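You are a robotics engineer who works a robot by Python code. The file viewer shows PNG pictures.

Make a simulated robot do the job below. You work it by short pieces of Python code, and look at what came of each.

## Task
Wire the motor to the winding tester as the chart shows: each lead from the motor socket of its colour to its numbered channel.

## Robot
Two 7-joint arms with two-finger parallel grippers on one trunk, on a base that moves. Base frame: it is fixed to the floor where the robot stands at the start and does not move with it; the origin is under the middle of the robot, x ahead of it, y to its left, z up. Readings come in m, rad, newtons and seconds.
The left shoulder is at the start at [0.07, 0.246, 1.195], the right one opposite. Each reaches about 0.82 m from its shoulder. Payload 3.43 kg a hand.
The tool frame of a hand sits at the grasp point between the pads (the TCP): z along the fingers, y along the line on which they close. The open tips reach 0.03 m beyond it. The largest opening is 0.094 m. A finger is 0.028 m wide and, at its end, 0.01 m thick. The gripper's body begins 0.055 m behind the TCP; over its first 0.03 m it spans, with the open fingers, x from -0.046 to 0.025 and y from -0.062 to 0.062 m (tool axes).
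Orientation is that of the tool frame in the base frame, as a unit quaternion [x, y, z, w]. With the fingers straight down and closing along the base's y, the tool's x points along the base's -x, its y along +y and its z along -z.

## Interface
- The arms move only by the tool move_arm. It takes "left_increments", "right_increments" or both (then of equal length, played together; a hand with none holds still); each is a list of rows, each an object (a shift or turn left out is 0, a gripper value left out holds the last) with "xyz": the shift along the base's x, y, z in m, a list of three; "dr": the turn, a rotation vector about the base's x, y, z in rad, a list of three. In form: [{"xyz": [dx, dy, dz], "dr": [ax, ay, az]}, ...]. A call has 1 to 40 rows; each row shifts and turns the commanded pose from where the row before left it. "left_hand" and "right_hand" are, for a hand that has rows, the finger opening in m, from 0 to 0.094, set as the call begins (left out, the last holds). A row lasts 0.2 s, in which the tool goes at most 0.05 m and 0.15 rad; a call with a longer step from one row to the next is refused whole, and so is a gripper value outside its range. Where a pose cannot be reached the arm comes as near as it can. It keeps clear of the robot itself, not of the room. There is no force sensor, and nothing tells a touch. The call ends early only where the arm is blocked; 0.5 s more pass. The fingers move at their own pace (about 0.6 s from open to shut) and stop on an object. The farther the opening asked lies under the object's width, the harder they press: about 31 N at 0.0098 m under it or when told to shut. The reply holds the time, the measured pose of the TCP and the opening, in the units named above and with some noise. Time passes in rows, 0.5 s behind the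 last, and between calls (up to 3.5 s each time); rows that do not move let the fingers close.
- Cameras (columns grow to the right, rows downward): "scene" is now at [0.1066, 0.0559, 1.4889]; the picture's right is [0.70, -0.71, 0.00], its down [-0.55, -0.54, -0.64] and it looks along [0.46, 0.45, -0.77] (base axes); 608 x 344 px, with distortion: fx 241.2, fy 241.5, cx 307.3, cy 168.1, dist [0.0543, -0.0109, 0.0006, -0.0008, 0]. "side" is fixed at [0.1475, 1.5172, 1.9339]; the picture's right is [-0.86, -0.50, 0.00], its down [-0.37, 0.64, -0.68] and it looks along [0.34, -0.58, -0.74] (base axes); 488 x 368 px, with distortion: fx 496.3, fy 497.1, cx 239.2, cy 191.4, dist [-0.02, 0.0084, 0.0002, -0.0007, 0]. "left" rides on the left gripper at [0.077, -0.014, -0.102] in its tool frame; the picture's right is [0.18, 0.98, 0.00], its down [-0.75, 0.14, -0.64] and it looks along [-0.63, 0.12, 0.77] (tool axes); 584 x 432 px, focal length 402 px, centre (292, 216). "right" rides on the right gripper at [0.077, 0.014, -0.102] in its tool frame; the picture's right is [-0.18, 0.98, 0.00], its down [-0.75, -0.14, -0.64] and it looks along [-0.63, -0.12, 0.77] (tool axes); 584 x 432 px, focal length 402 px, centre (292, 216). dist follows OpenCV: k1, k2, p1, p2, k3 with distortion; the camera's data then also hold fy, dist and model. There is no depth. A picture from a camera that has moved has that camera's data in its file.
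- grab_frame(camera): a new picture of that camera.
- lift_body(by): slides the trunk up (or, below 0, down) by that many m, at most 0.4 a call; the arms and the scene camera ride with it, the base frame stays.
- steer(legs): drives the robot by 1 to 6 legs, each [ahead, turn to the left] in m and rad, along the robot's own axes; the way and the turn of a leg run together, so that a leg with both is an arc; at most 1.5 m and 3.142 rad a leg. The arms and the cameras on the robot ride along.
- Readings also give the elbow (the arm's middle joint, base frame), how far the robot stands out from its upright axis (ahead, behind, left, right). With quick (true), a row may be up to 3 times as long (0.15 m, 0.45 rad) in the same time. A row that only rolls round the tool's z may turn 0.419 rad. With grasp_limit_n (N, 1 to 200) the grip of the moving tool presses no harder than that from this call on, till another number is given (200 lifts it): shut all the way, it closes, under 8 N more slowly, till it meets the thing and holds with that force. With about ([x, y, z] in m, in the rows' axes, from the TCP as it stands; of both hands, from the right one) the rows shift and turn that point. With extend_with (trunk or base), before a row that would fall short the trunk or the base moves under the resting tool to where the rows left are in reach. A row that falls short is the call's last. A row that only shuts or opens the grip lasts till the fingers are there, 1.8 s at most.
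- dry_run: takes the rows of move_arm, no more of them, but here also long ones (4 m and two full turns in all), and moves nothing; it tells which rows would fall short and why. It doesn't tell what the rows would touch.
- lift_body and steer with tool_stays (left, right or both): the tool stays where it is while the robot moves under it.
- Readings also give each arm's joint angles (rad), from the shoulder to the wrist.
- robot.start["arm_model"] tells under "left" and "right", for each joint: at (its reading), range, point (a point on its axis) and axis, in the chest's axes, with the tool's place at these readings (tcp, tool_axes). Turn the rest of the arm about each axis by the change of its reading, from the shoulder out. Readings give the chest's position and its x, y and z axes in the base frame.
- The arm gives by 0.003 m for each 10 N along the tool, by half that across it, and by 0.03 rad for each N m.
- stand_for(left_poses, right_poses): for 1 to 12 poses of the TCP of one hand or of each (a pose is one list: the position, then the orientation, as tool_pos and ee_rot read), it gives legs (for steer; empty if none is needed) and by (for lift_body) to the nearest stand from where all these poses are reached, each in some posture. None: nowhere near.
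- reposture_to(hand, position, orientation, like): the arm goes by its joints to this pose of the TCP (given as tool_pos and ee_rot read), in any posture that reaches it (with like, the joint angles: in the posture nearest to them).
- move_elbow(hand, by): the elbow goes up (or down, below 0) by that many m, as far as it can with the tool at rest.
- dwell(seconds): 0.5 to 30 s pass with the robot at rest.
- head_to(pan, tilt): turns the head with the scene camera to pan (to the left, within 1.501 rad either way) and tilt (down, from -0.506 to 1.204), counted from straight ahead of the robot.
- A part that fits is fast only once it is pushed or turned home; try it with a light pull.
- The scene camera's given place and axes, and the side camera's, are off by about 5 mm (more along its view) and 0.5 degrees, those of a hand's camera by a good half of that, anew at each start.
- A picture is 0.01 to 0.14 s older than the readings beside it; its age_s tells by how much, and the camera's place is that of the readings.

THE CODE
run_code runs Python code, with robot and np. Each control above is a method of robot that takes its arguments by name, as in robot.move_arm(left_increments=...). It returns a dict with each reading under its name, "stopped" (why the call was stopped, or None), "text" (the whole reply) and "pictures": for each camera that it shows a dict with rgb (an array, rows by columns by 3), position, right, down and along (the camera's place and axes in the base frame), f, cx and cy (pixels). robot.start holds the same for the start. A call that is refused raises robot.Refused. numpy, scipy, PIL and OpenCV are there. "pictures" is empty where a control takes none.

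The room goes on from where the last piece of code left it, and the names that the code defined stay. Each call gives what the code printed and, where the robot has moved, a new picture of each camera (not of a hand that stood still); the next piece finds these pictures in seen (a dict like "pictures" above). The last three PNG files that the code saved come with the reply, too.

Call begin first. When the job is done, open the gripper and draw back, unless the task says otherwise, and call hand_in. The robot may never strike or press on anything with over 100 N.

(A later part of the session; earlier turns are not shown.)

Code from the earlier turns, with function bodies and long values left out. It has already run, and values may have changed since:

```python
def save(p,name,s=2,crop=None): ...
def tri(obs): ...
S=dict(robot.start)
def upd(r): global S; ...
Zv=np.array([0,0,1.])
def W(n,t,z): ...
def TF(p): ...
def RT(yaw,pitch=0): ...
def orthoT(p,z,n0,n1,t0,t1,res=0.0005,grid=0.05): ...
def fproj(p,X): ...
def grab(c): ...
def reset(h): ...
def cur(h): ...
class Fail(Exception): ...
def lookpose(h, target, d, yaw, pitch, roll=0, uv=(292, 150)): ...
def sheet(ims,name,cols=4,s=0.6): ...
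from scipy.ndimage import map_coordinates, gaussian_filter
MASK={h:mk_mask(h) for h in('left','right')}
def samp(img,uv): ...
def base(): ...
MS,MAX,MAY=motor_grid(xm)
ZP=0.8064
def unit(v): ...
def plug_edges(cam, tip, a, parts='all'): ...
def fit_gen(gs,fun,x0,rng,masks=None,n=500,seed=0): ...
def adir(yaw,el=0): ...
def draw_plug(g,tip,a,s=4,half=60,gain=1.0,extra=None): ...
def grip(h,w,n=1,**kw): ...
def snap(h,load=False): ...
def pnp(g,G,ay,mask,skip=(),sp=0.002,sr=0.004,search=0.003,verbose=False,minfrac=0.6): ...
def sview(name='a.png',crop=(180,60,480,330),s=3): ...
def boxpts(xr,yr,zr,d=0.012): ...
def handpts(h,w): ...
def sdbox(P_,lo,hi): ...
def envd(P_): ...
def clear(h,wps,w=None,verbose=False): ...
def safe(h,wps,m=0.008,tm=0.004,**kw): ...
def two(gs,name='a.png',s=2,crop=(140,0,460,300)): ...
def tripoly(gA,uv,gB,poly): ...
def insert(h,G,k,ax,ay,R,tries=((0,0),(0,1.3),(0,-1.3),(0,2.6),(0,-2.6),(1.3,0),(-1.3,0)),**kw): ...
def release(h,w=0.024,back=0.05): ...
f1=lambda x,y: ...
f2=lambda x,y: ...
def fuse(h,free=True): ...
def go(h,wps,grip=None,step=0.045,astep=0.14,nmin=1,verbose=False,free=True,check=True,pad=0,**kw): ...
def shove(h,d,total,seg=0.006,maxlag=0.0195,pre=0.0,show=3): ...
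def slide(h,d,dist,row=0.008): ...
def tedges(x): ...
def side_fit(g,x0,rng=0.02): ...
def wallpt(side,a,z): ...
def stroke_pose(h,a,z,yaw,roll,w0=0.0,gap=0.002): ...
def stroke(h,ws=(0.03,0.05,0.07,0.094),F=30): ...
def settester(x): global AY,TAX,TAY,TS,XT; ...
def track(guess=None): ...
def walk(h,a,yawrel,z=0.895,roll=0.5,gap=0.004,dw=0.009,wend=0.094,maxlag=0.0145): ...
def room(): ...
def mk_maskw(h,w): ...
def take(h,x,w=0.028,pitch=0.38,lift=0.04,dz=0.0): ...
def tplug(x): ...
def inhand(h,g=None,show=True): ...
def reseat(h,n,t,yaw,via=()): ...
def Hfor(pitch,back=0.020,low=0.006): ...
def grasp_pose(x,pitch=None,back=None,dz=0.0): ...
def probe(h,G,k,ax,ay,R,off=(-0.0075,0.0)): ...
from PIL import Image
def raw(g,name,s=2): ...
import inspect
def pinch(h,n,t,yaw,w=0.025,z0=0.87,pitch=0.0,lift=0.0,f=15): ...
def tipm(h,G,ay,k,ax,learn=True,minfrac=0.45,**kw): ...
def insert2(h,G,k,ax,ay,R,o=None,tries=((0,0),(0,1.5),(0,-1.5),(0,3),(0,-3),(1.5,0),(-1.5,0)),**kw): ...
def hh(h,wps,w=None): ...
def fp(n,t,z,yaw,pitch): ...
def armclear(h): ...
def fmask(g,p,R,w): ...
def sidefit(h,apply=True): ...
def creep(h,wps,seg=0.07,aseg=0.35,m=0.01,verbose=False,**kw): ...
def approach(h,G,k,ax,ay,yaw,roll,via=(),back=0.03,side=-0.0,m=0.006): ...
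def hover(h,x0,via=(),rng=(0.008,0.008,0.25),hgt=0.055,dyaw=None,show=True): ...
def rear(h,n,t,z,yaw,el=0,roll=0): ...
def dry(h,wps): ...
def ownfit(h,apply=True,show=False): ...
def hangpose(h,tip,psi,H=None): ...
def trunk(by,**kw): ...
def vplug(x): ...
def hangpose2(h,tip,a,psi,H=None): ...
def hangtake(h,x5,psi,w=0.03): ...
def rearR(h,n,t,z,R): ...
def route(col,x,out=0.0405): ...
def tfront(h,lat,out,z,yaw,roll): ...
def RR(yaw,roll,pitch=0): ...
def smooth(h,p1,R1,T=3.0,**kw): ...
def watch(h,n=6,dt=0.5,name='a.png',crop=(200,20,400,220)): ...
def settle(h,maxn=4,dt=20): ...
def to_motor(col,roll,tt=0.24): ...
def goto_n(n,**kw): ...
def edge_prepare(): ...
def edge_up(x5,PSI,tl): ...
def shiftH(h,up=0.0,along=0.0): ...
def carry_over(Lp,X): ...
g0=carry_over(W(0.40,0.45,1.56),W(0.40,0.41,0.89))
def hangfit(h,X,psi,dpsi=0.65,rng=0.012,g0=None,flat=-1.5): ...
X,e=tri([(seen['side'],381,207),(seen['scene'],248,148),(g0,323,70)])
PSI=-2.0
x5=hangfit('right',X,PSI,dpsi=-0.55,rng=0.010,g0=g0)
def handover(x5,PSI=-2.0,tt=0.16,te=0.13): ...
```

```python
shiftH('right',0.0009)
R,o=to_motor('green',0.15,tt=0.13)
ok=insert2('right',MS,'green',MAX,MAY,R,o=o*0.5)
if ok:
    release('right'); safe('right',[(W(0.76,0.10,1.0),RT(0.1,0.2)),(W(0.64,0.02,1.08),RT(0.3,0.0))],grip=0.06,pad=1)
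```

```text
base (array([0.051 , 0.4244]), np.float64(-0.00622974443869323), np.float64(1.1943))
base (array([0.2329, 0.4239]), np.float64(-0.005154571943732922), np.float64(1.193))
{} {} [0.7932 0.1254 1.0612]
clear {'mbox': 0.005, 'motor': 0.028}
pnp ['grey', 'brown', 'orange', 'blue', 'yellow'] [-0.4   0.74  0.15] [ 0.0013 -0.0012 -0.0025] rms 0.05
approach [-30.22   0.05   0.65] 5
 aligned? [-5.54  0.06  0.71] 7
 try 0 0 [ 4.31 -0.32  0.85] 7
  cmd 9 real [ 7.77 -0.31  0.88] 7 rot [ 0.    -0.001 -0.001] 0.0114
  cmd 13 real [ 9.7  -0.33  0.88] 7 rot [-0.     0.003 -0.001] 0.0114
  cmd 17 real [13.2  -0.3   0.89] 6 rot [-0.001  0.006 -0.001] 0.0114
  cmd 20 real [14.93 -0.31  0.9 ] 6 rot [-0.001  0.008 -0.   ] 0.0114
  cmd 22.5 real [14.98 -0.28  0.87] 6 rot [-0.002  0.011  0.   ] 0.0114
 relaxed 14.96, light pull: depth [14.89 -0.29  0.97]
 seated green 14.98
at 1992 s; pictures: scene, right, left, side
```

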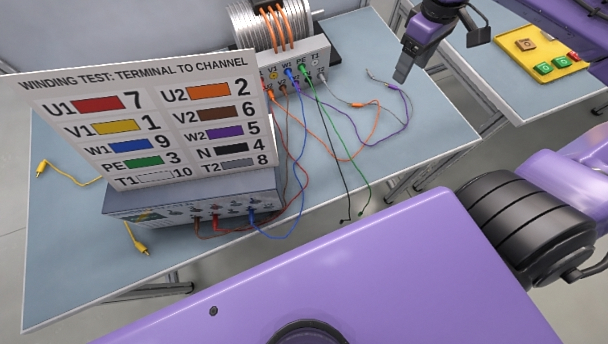

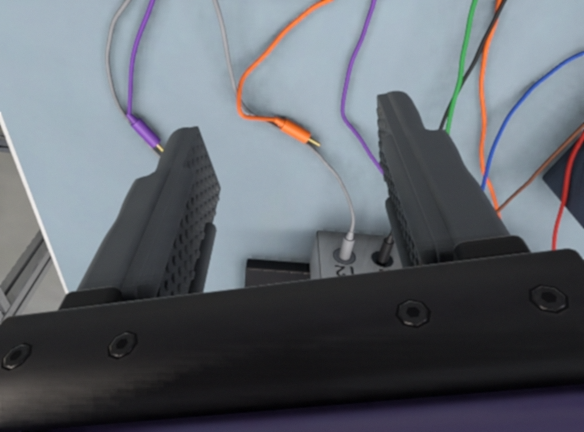

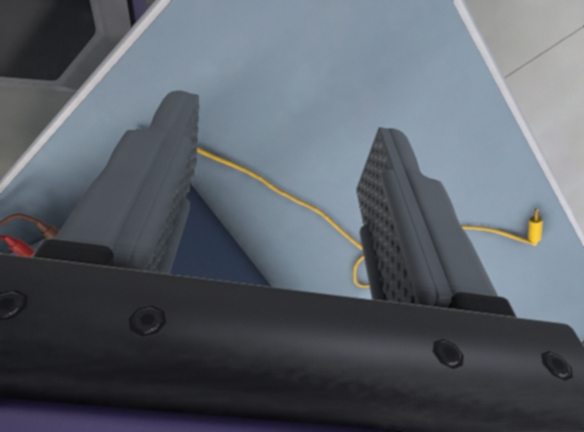

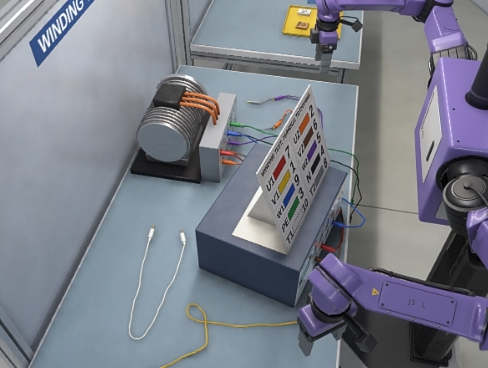

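```python
goto_n(0.27)
r=upd(robot.move_elbow(hand='left',by=0.02)); reset('left'); print(TF(np.array(S['left_elbow'])),S['left_joint angles'])
trunk(-0.06)
pl,Rl=lookpose('left',W(0.975,0.87,0.8),0.26,-0.2,0.45,uv=(292,120)); print(TF(pl))
creep('left',[(W(0.75,0.92,0.97),RT(-0.4,0.3)),(pl,Rl)],seg=0.12,aseg=0.5,grip=0.06,verbose=True); go('left',[(None,None)],pad=2)
gL=snap('left'); Image.fromarray(orthoT(gL,0.8024,0.88,1.10,0.74,1.02,res=0.0003,grid=0.02)).save('a.png')
```

```text
base (array([0.2691, 0.4235]), np.float64(-0.005186202496940739), np.float64(1.1946))
[0.263  0.9418 1.26  ] [1.049, 2.012, 2.087, 2.087, -0.799, -1.805, -0.202]
trunk 1.1353
[0.8853 0.8802 0.9018]
[0.67 0.92 0.98] elbow [0.31 0.96 1.17] {} [ 1.    1.8   2.15  1.91 -0.88 -1.69  0.  ]
[0.75 0.92 0.97] elbow [0.36 0.96 1.14] {} [ 1.03  1.61  2.14  1.73 -1.   -1.57  0.19]
[0.82 0.9  0.94] elbow [0.41 0.95 1.11] {} [ 1.06  1.39  2.09  1.59 -1.2  -1.44  0.27]
[0.89 0.88 0.9 ] elbow [0.47 0.92 1.08] {} [ 1.08  1.16  2.07  1.37 -1.38 -1.32  0.33]
at 2003 s; pictures: scene, right, left, side, a.png
```

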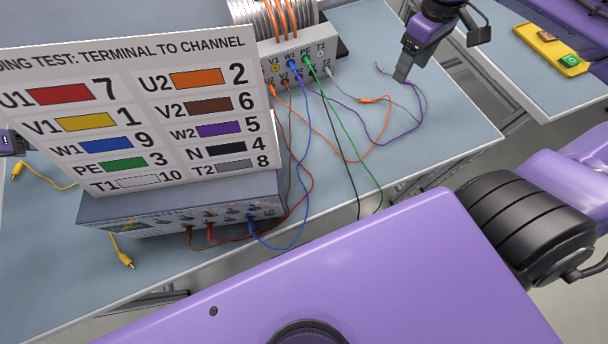

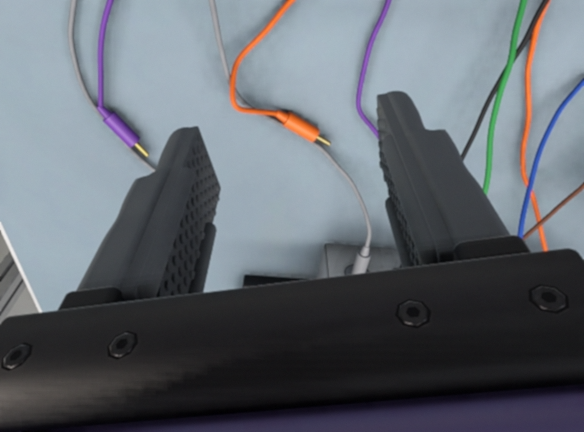

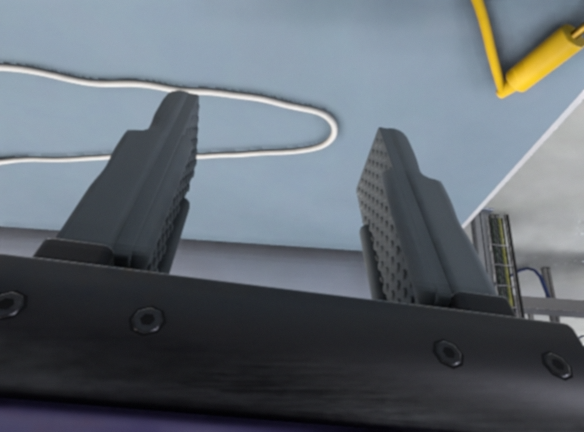

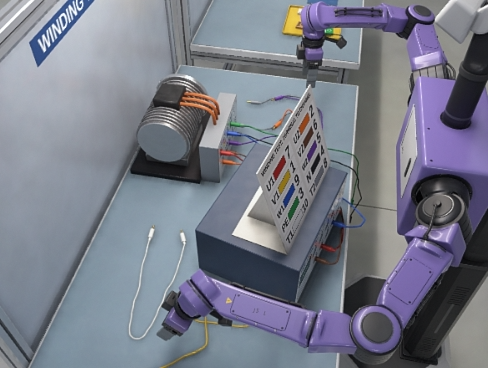

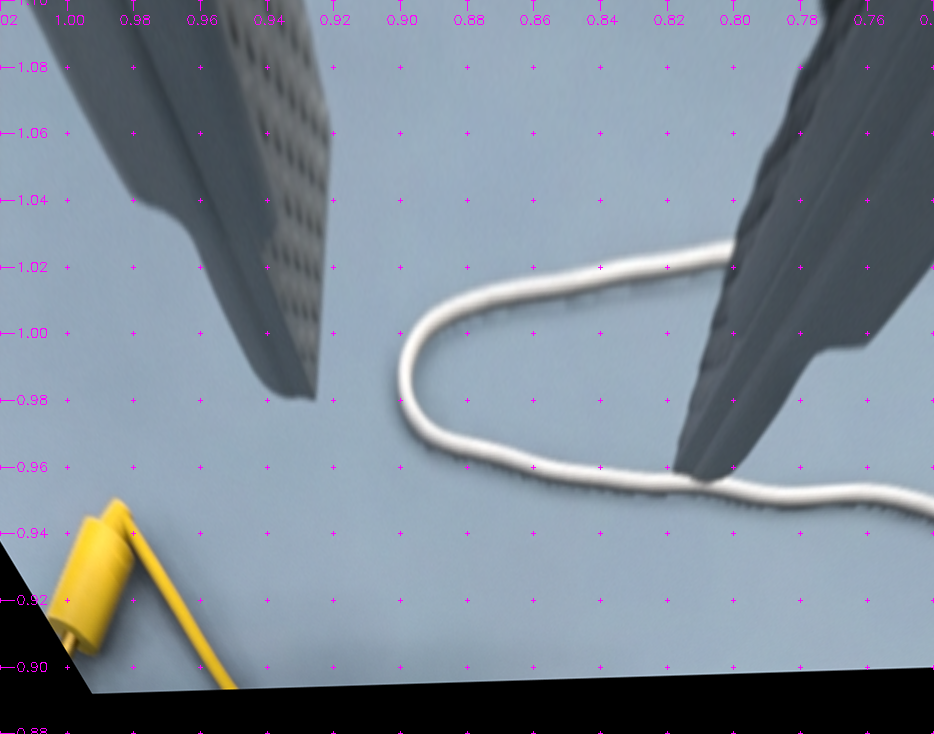

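```python
print(clear('left',[fp(0.984,0.8985,0.82,0,0.52),fp(0.984,0.8985,0.8006,0,0.52)],0.016))
wd=pinch('left',0.984,0.8985,0.0,w=0.016,z0=0.85,pitch=0.52,lift=0.02,f=20)
if wd>0.0015:
    creep('left',[fp(0.93,0.99,0.90,-0.1,0.5),fp(0.82,1.03,0.92,-0.3,0.4),fp(0.72,1.0,0.88,-0.5,0.3)],step=0.015,tm=0.002,seg=0.12,verbose=True)
    gd=grab('side'); save(gd,'a.png',4,crop=(60,160,350,368))
```

```text
{'table': 0.0}
pinch width 0.0024
[0.95 0.94 0.89] elbow [0.53 0.88 1.07] {} [ 1.18  0.89  2.1   0.81 -1.45 -1.25  0.14]
[0.93 0.99 0.93] elbow [0.52 0.89 1.09] {} [ 1.23  0.98  2.12  0.81 -1.33 -1.36  0.03]
[0.82 1.03 0.95] elbow [0.43 0.94 1.11] {} [ 1.17  1.34  2.08  1.12 -1.04 -1.53 -0.11]
[0.72 1.   0.91] elbow [0.35 0.96 1.14] {} [ 1.06  1.66  1.94  1.54 -0.94 -1.4  -0.26]
at 2016 s; pictures: scene, left, side, a.png
```

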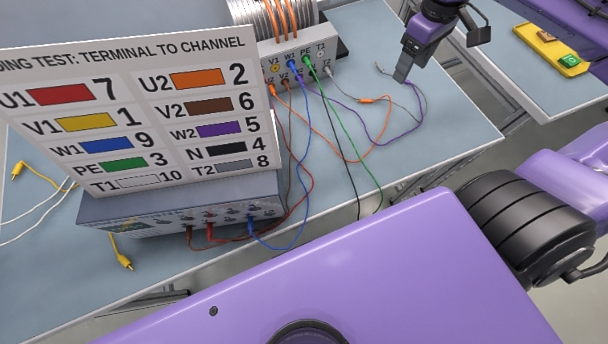

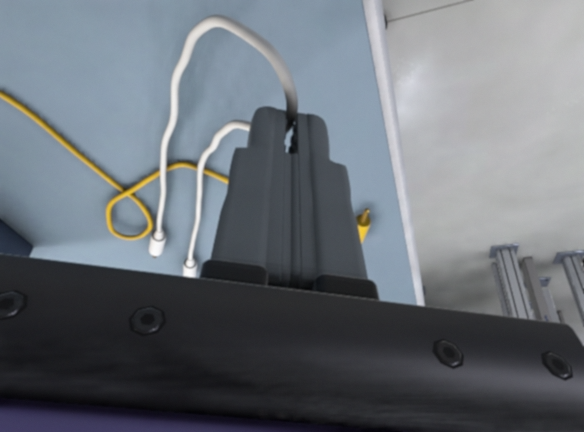

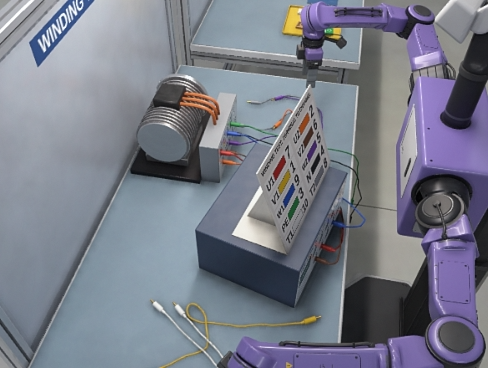

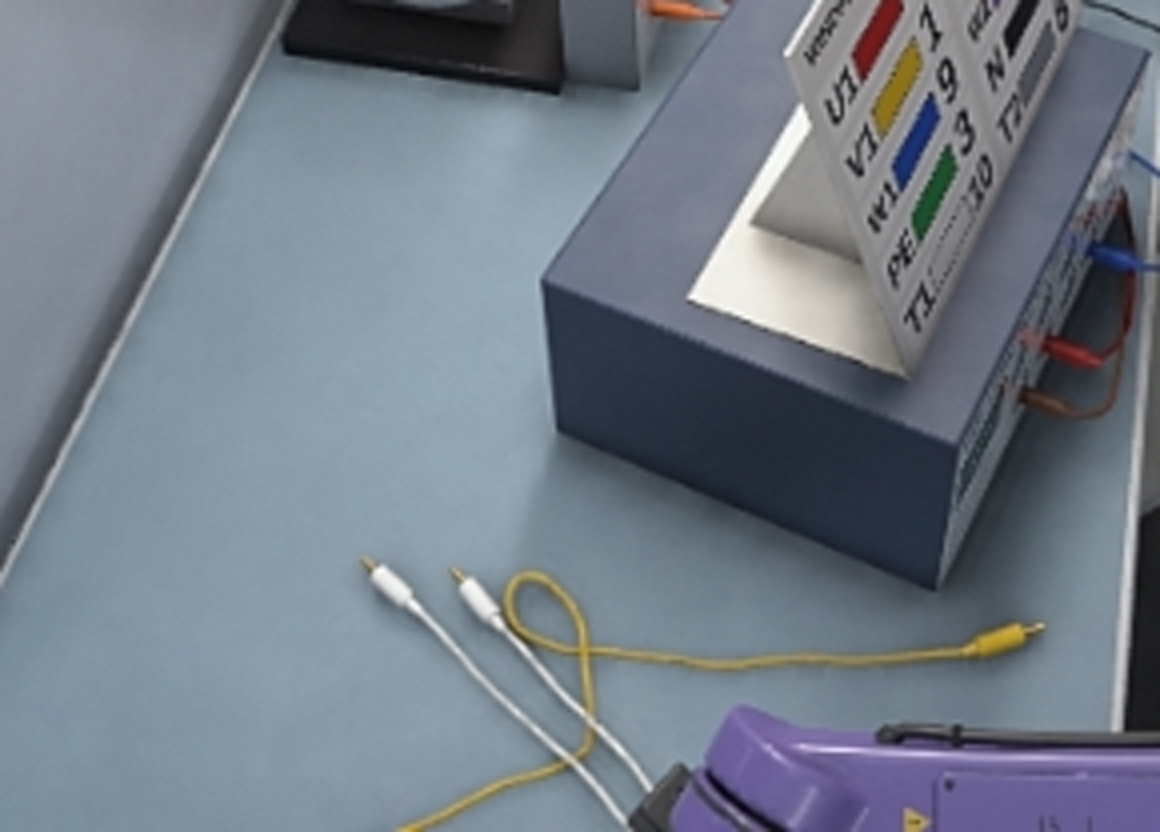

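```python
creep('left',[fp(0.675,0.965,0.803,-0.7,0.2)],step=0.015,tm=0.001); grip('left',0.03,2,grasp_limit_n=200)
pl,Rl=lookpose('left',W(0.93,0.815,0.8),0.25,-0.65,0.35,uv=(292,120)); print(TF(pl))
creep('left',[fp(0.68,0.965,0.88,-0.7,0.2),(pl,Rl)],seg=0.12,grip=0.06,verbose=True); go('left',[(None,None)],pad=2)
gL=snap('left'); Image.fromarray(orthoT(gL,ZP,0.82,1.02,0.72,0.94,res=0.00025,grid=0.02)).save('a.png')
```

```text
[0.8683 0.8531 0.9033]
[0.69 0.96 0.91] elbow [0.33 0.96 1.16] {} [ 1.    1.74  1.96  1.74 -0.95 -1.46 -0.3 ]
[0.78 0.91 0.91] elbow [0.4  0.95 1.12] {} [ 1.08  1.44  1.98  1.58 -1.05 -1.49 -0.14]
[0.87 0.85 0.9 ] elbow [0.48 0.92 1.09] {} [ 1.14  1.13  2.    1.32 -1.15 -1.5  -0.08]
at 2024 s; pictures: scene, left, side, a.png
```

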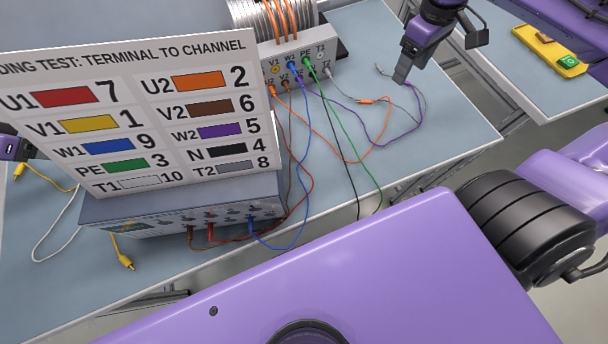

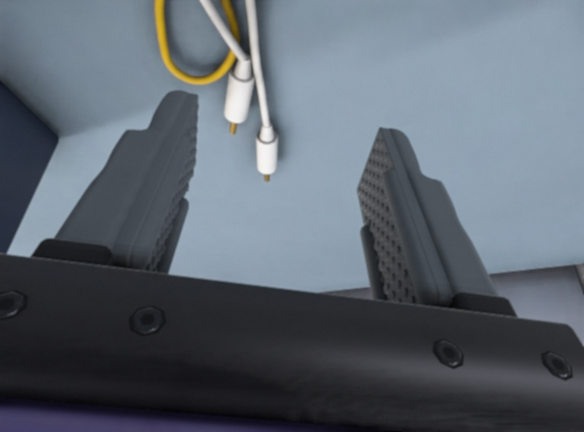

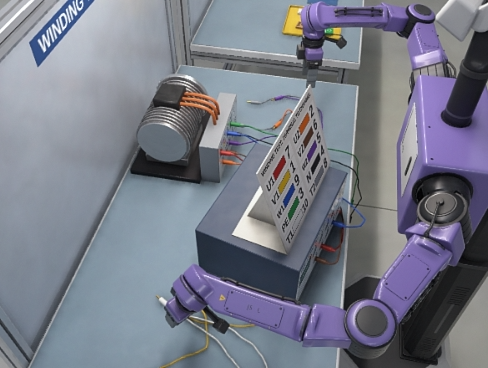

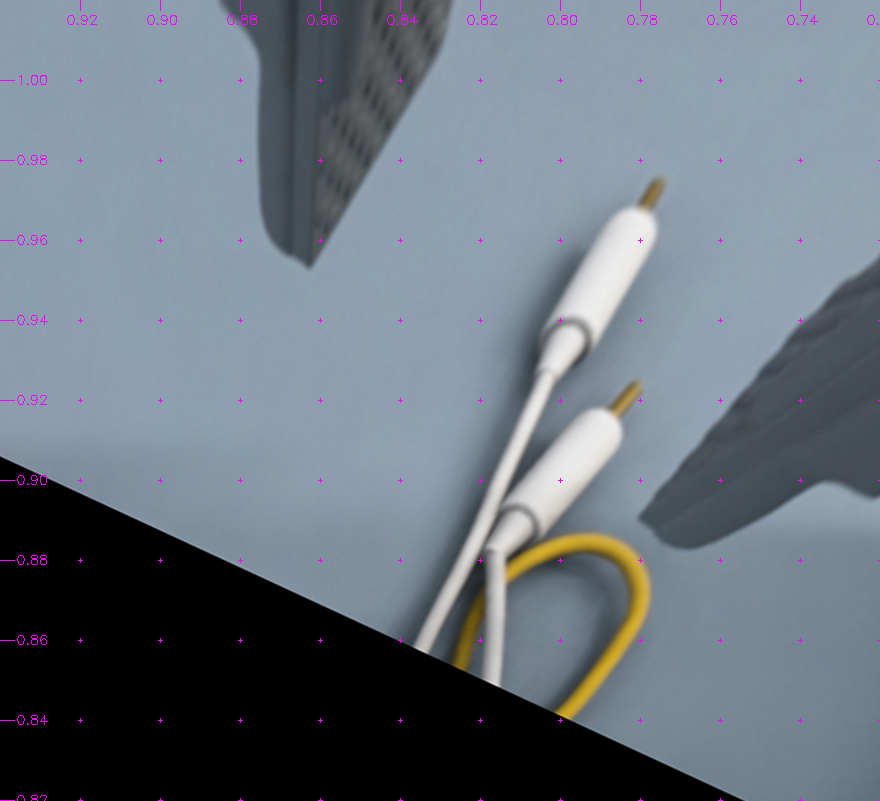

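```python
x,s_=fit_gen([gL],tplug,[0.946,0.791,-0.52],[0.005,0.005,0.15],[mk_maskw('left',0.06)],n=400); print(x,s_)
a=adir(x[2]); c=TF(W(x[0],x[1],0)-0.006*a)
print(clear('left',[fp(c[0],c[1],0.83,x[2],0.35),fp(c[0],c[1],0.8006,x[2],0.35)],0.022))
wd=pinch('left',c[0],c[1],x[2],w=0.023,z0=0.86,pitch=0.35,lift=0.03,f=200); print(armclear('left'))
if wd>0.009:
    creep('left',[(W(0.88,0.85,0.98),RR(-0.9,0.2,0.25)),(W(0.86,0.86,1.14),RR(-1.2,0.5,0.1))],seg=0.1,aseg=0.5,step=0.02)
    trunk(1.24-base()[2])
    creep('left',[(W(0.87,0.82,1.36),RR(-1.5,0.9)),(W(0.88,0.79,1.46),RR(-1.57,1.1))],seg=0.1,aseg=0.5,step=0.015); upd(robot.dwell(seconds=1))
    gd=grab('side'); save(gd,'a.png',3,crop=(0,0,350,368))
```

```text
[ 0.948   0.7908 -0.5393] 8.444511430193208
{'table': 0.0}
pinch width 0.0112
{}
trunk 1.2384
at 2044 s; pictures: scene, right, left, side, a.png
```

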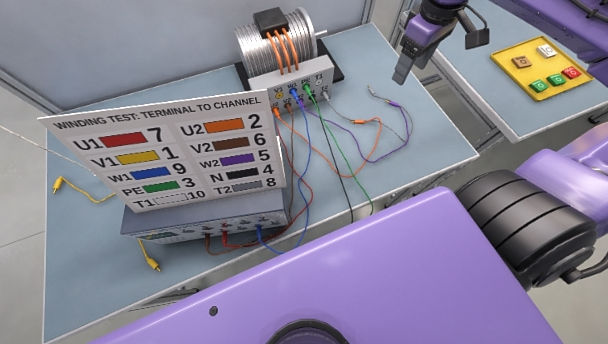

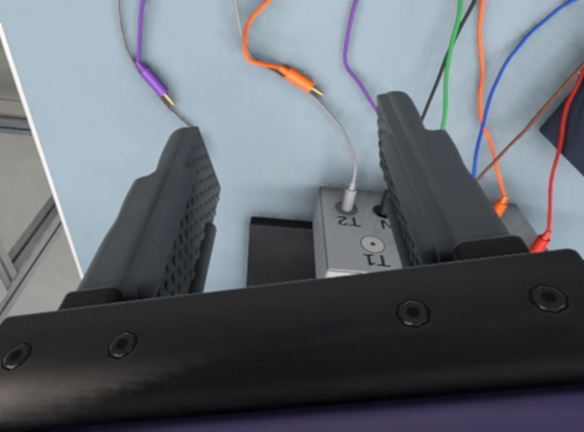

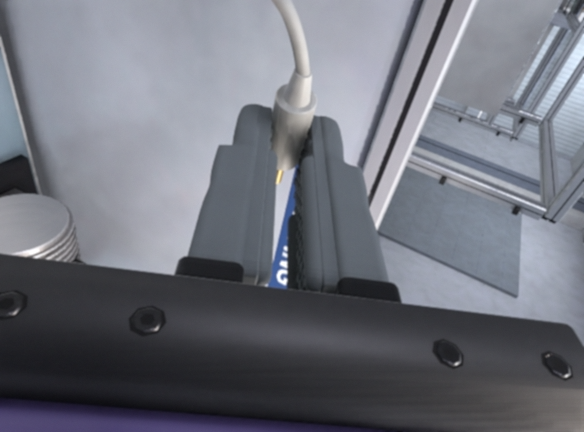

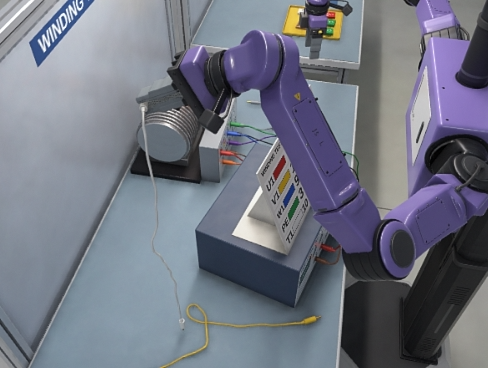

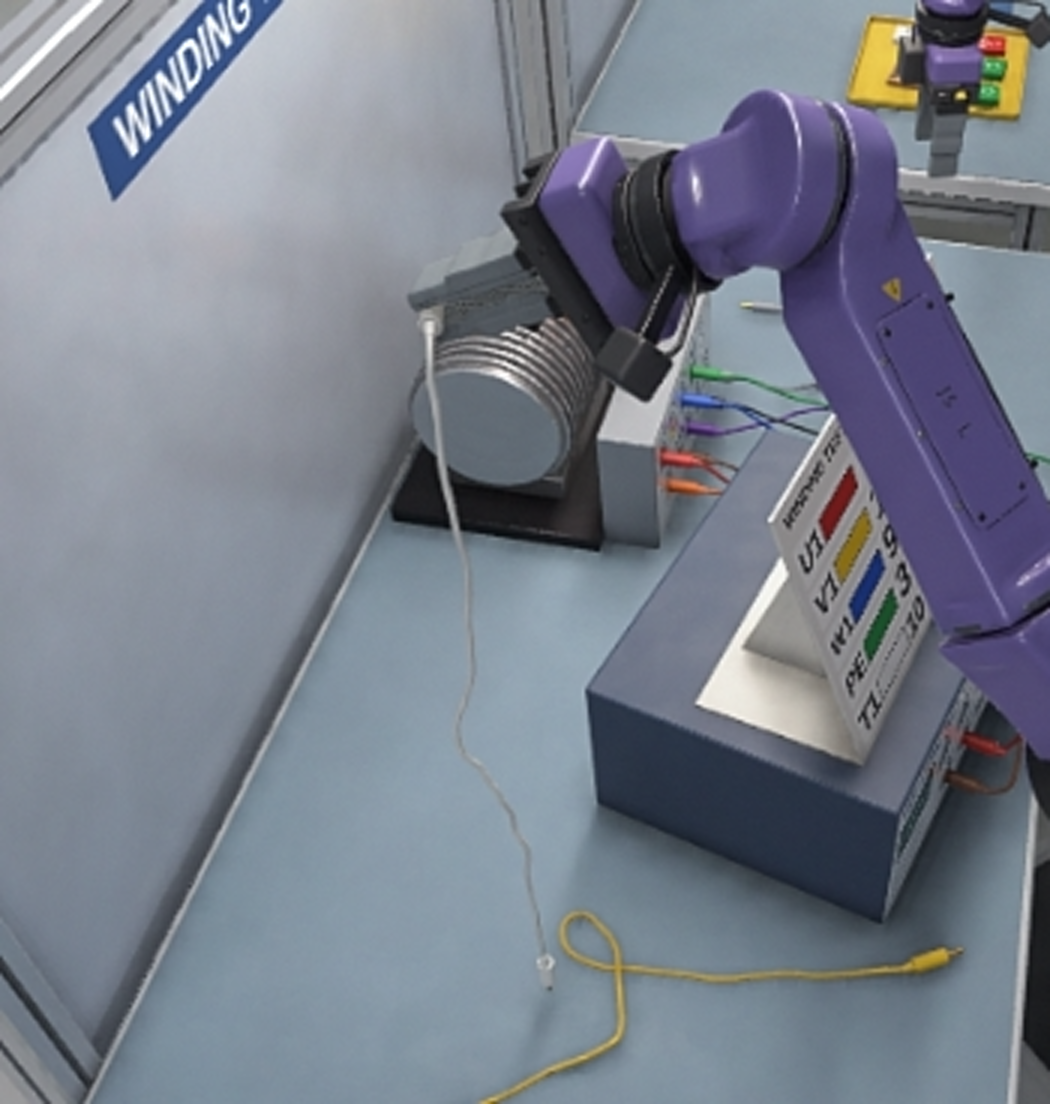

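```python
safe('left',[(W(0.87,0.80,1.56),RR(-1.57,1.15))],step=0.01,pad=3)
smooth('left',W(0.78,0.87,1.57),RR(-1.57,1.15),2.8)
g0=carry_over(W(0.375,0.40,1.555),W(0.41,0.41,0.89))
```

```text
base (array([-0.0508,  0.4258]), np.float64(-0.005597293674582504), np.float64(1.2421))
trunk 1.1934
0.0116
 motion 0.141
 motion 0.135
 motion 0.146
 motion 0.031
at 2167 s; pictures: scene, right, left, side
```

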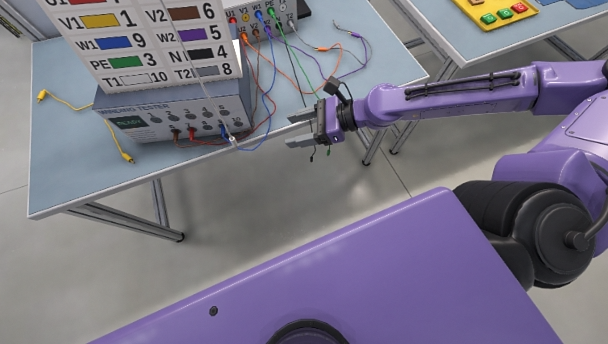

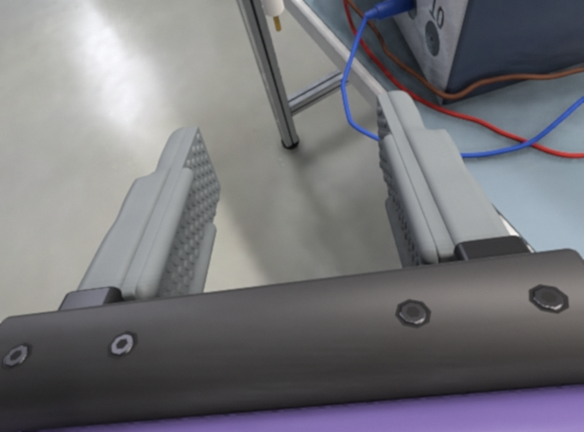

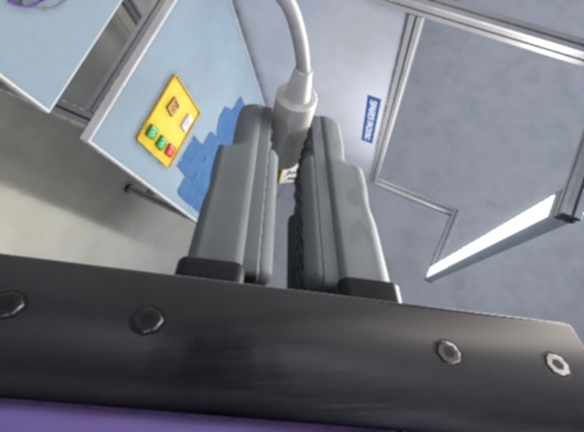

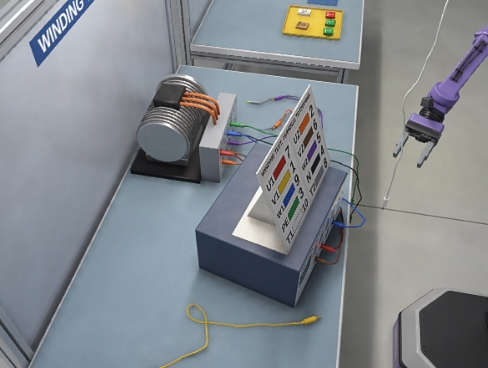

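```python
X,e=tri([(seen['side'],383,208),(seen['scene'],236,147),(g0,279,30)]); print(TF(X),e)
PSI=-2.0; p,R=hangpose('right',X,PSI); safe('right',[(p+0.065*adir(PSI)+0.04*Zv,R)],pad=4); g0=snap('right')
x5=hangfit('right',X,PSI,dpsi=-0.55,rng=0.010,g0=g0)
```

```text
[0.4183 0.4484 0.9073] [0.0024, 0.0027, 0.0005]
-1.5 [0.4185 0.4492 0.9362] 7.26 [0.4184 0.4498 0.9365] 7.19 [0.4183 0.449  0.9368 0.0095 0.0177] 6.96
at 2173 s; pictures: scene, right, side, b.png
```

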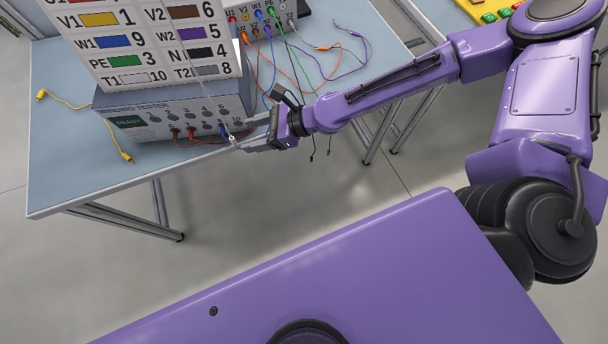

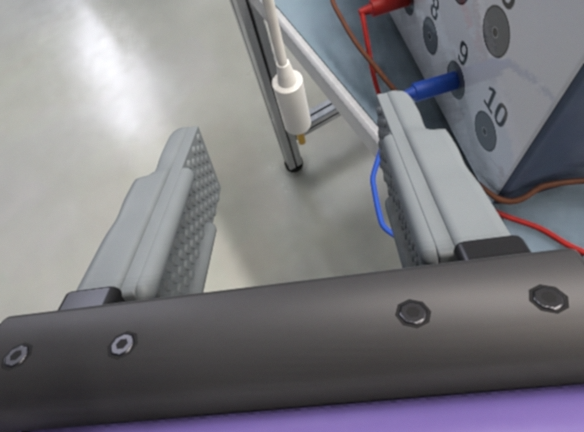

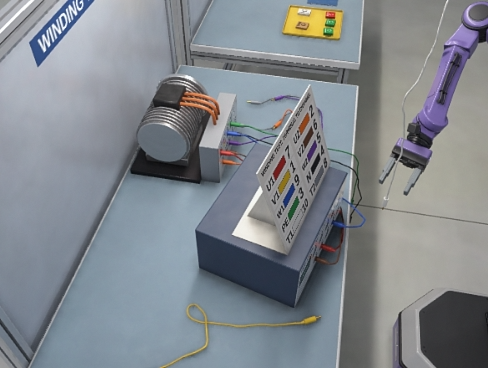

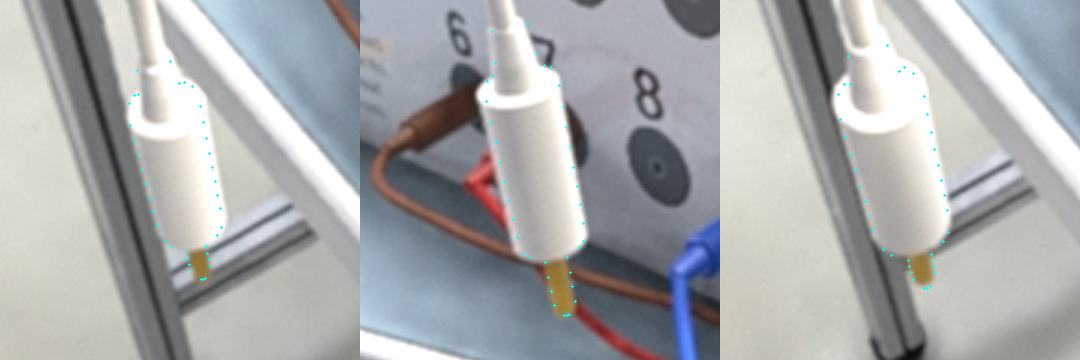

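```python
handover(x5,tt=0.30,te=0.28)
```

```text
width 0.0112 [-0.0305  0.041   0.4407  0.      0.    ]
at 2223 s; pictures: scene, right, left, side, a.png
```

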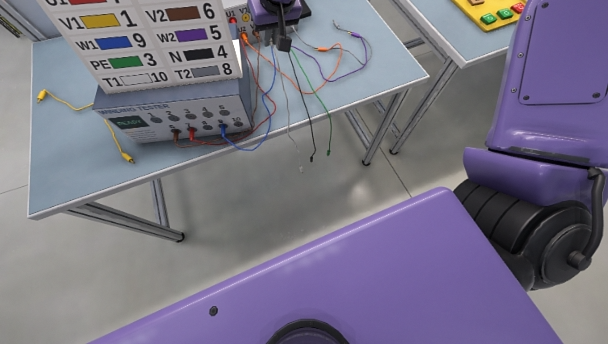

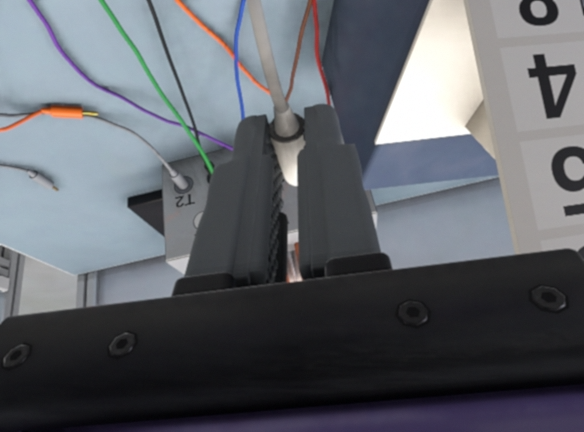

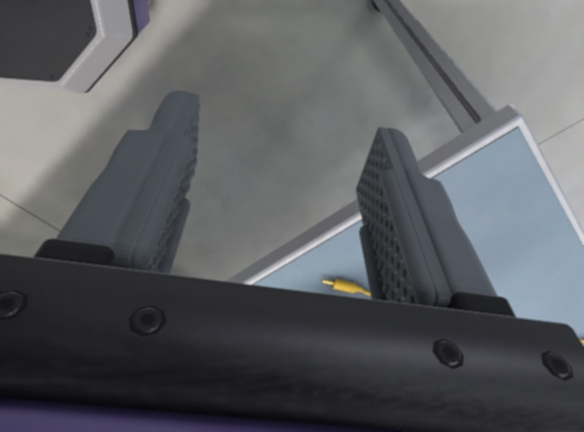

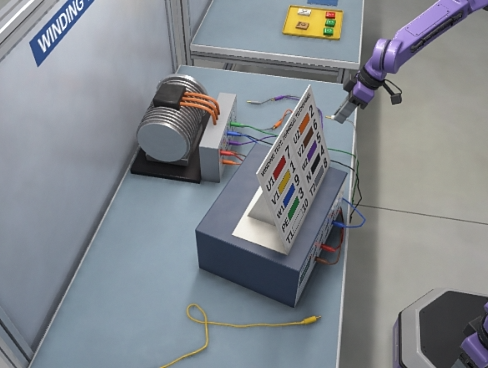

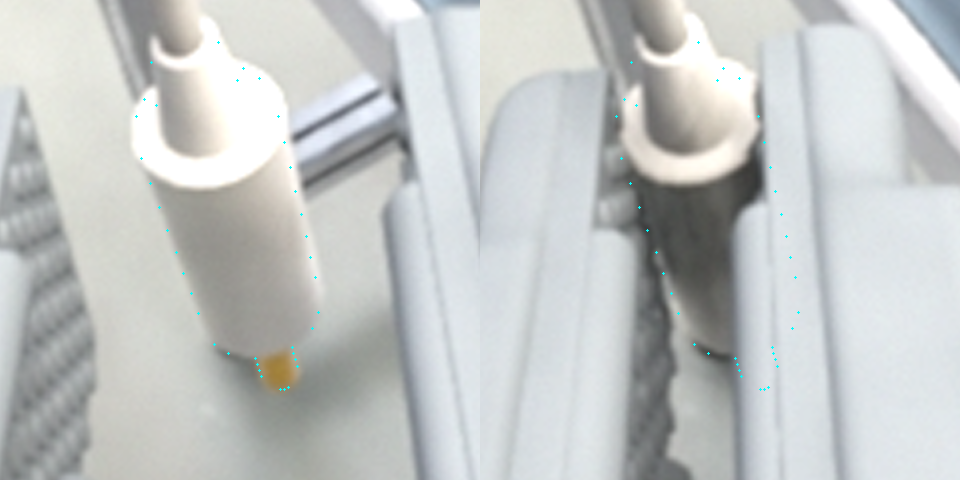

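```python
R,o=to_motor('white',0.15,tt=0.25)
ok=insert2('right',MS,'white',MAX,MAY,R,o=o*0.5)
if ok:
    release('right'); safe('right',[(W(0.76,0.08,1.0),RT(0.1,0.2)),(W(0.64,0.04,1.0),RT(0.3,0.0))],grip=0.06,pad=1)
    gs=grab('scene'); save(gs,'a.png',4,crop=(160,20,480,250))
```

```text
base (array([0.0498, 0.4245]), np.float64(-0.0055024180239670595), np.float64(1.1926))
base (array([0.23  , 0.4229]), np.float64(-0.003699941736416801), np.float64(1.1924))
{} {} [0.7928 0.2463 1.0634]
clear {'mbox': 0.005, 'motor': 0.034}
pnp ['purple', 'brown', 'orange', 'green', 'blue'] [ 0.8  -0.19  0.12] [0.0017 0.0002 0.0012] rms 0.03
approach [-30.44   0.75   0.18] 5
 aligned? [-5.08  0.04  0.74] 6
 try 0 0 [ 5.3  -0.46  1.88] 6
  cmd 9 real [ 7.1  -0.45  1.95] 6 rot [0.006 0.001 0.002] 0.0112
  cmd 13 real [ 8.64 -0.46  1.95] 6 rot [0.005 0.005 0.002] 0.0112
  cmd 17 real [12.8  -0.42  1.93] 5 rot [0.004 0.005 0.001] 0.0112
  cmd 20 real [13.53 -0.42  1.91] 5 rot [0.004 0.01  0.004] 0.0112
  cmd 22.5 real [13.6  -0.41  1.85] 5 rot [0.003 0.014 0.004] 0.0112
  cmd 24.5 real [13.66 -0.39  1.69] 5 rot [0.004 0.018 0.005] 0.0112
  cmd 26 real [13.68 -0.38  1.56] 5 rot [0.004 0.022 0.006] 0.0112
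  too hard
 NOT seated white 13.68
at 2247 s; pictures: scene, right, left, side
```

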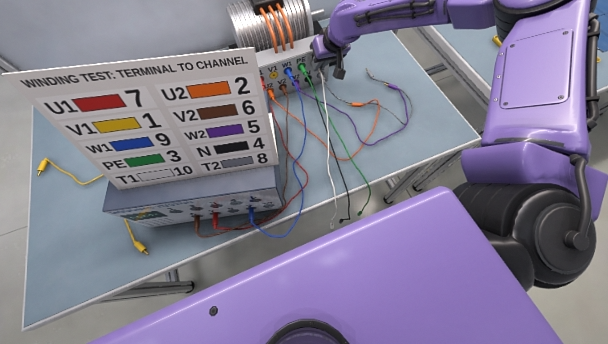

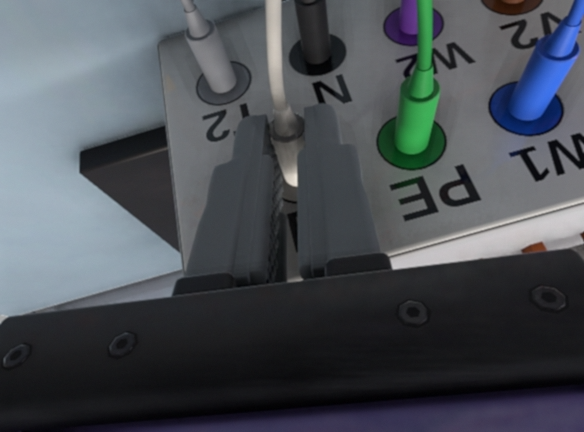

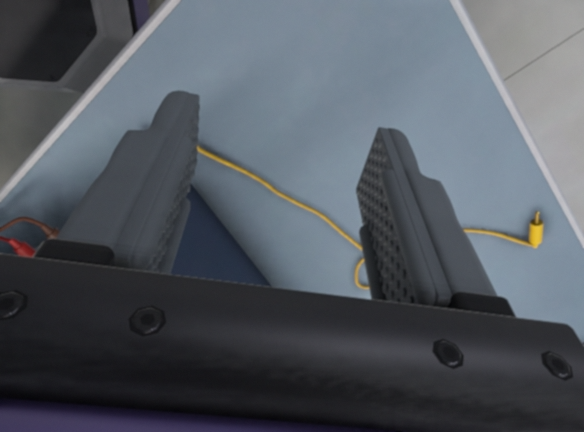

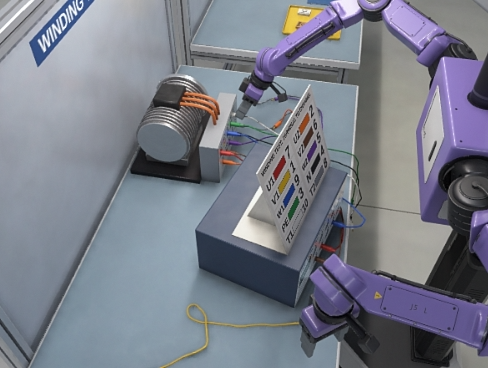

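```python
p,Rc_=cur('right')
go('right',[(p-MAX*0.0035,None)],free=False,check=False); d,q,n=tipm('right',MS,MAY,'white',MAX); print('light pull',np.round(d*1000,2))
go('right',[(p+MAX*0.003,None)],free=False,check=False); go('right',[(p-MAX*0.0005,None)],free=False,check=False)
release('right')
def depths(g,G,ax,ay,keys,name=None):
    q,n=pnp(g,G,ay,MASK[g['hand']],minfrac=0.45); out={}; ims=[]
    for k in keys:
        uv=fproj(q,G[k]-ax*0.02)[0]
        if not(15<uv[0]<570 and 15<uv[1]<300) or MASK[g['hand']][int(uv[1]),int(uv[0])]: continue
        ds=np.arange(0.009,0.0191,0.0001); sc=[]
        for dd in ds:
            tip=G[k]+ax*dd; P_,D_,Wt=plug_edges(q['position'],tip,ax); s_=(P_-tip)@ax
            # only the body's rear rim and the sleeve's end
            th=np.linspace(-1.2,1.2,15); w=unit(np.cross(np.cross(ax,q['position']-tip),ax)); u=np.cross(ax,w)
            O=-(np.cos(th)[:,None]*w)+np.sin(th)[:,None]*u; O2=np.cos(th)[:,None]*w+np.sin(th)[:,None]*u
            P=np.vstack([tip-0.046*ax+0.006*O2]); a_=fproj(q,P); nn=unit(fproj(q,P+0.001*ax)-a_); img=q.setdefault('f32',q['rgb'].astype(np.float32))
            sc.append(np.sqrt(np.linalg.norm(samp(img,a_+nn*0.9)-samp(img,a_-nn*0.9),axis=1)+1).mean())
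        out[k]=round(float(ds[int(np.argmax(gaussian_filter(np.array(sc),2)))]*1000),1)
        ims.append(draw_plug(q,G[k]+ax*0.0155,ax,s=3,half=50,gain=1.3))
    if name and ims: sheet(ims,name,4,1)
    return out,n
pl,Rl=lookpose('right',0.5*(MS['green']+MS['black'])-0.02*MAX,0.2,0.0,0.0,uv=(292,130)); print(TF(pl),clear('right',[(pl,Rl)],0.094))
safe('right',[(W(0.80,0.14,0.99),RT(0,0.2))],grip=0.094); safe('right',[(pl,Rl)],pad=3)
g=snap('right'); print(depths(g,MS,MAX,MAY,list(MS),'a.png'))
```

```text
light pull [13.48 -0.39  1.65]
[0.8666 0.1741 0.95  ] {'mbox': 0.021, 'motor': 0.012, 'arm-motor': 0.011}
({'grey': 16.3, 'black': 14.9, 'purple': 15.0, 'brown': 16.3, 'orange': 16.2, 'white': 15.8, 'green': 16.0, 'yellow': 19.0}, 5)
at 2254 s; pictures: scene, right, side, a.png
```

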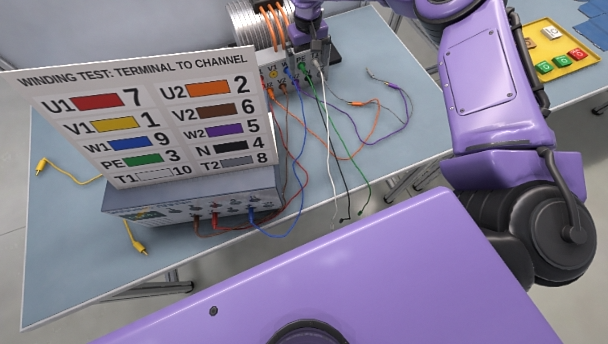

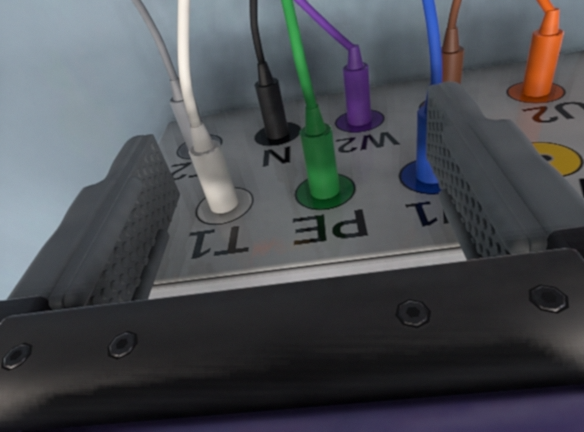

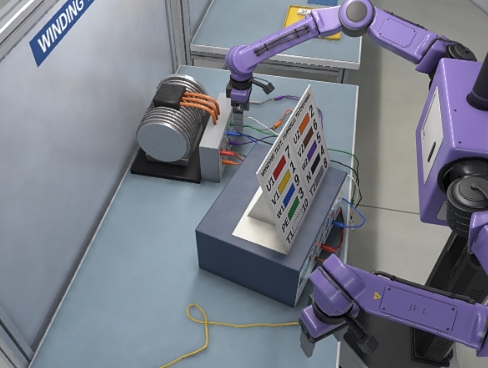

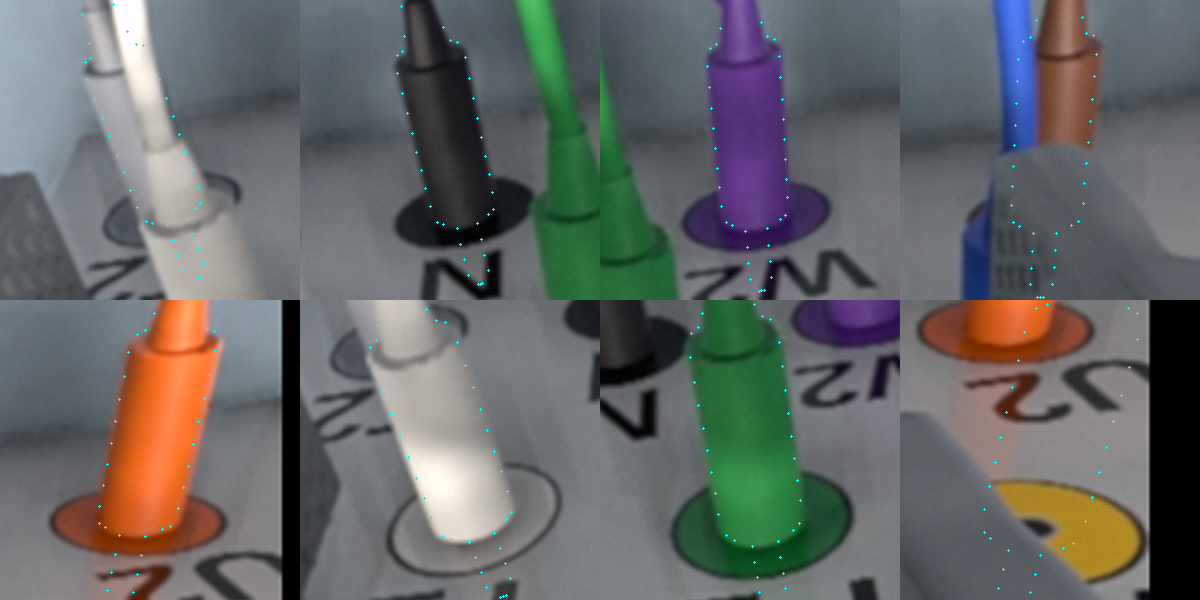

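```python
src=inspect.getsource(insert2).replace("dep>14.0 and dep-last<0.5","dep+max(d[2]*1000,0)>14.0 and dep-last<0.5").replace("ok=dep>14.0","ok=dep+max(d[2]*1000,0)>14.0")
exec(src)
safe('right',[(W(0.80,0.14,1.0),RT(0,0.2)),(W(0.64,0.04,1.0),RT(0.3,0.0))],grip=0.06)
creep('left',[(W(0.50,0.95,1.08),RT(-0.9,0.0))],seg=0.2)
edge_prepare()
safe('right',[(W(0.35,0.17,0.58),RT(np.pi-0.3,-0.4)),hangpose('right',W(0.385,0.26,0.60),np.pi-0.3)],pad=3)
g0=settle('right'); save(g0,'a.png',1.5)
```

```text
base (array([0.1115, 0.4237]), np.float64(-0.0034785284741892797), np.float64(1.1939))
trunk 1.0476
[0.3817 0.9493 0.9316] {}
Traceback (most recent call last):
  File "code222", line 7, in <module>
    safe('right',[(W(0.35,0.17,0.58),RT(np.pi-0.3,-0.4)),hangpose('right',W(0.385,0.26,0.60),np.pi-0.3)],pad=3)
    ~~~~^^^^^^^^^^^^^^^^^^^^^^^^^^^^^^^^^^^^^^^^^^^^^^^^^^^^^^^^^^^^^^^^^^^^^^^^^^^^^^^^^^^^^^^^^^^^^^^^^^^^^^^
  File "code58", line 40, in safe
    return go(h,wps,**kw)
  File "code82", line 16, in go
    if 'fall short' in t: raise Fail(t)
                          ^^^^^^^^^^^^^
Fail: right hand would fall short: row 2 (row 2: joint 1, 5 at its end (1 is at the shoulder); short by 0.113 m and 0.716 rad; another posture of the arm reaches the last pose; with extend_with the robot looks for a place from which the rows are in reach)
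at 2269 s; pictures: scene, right, left, side
```

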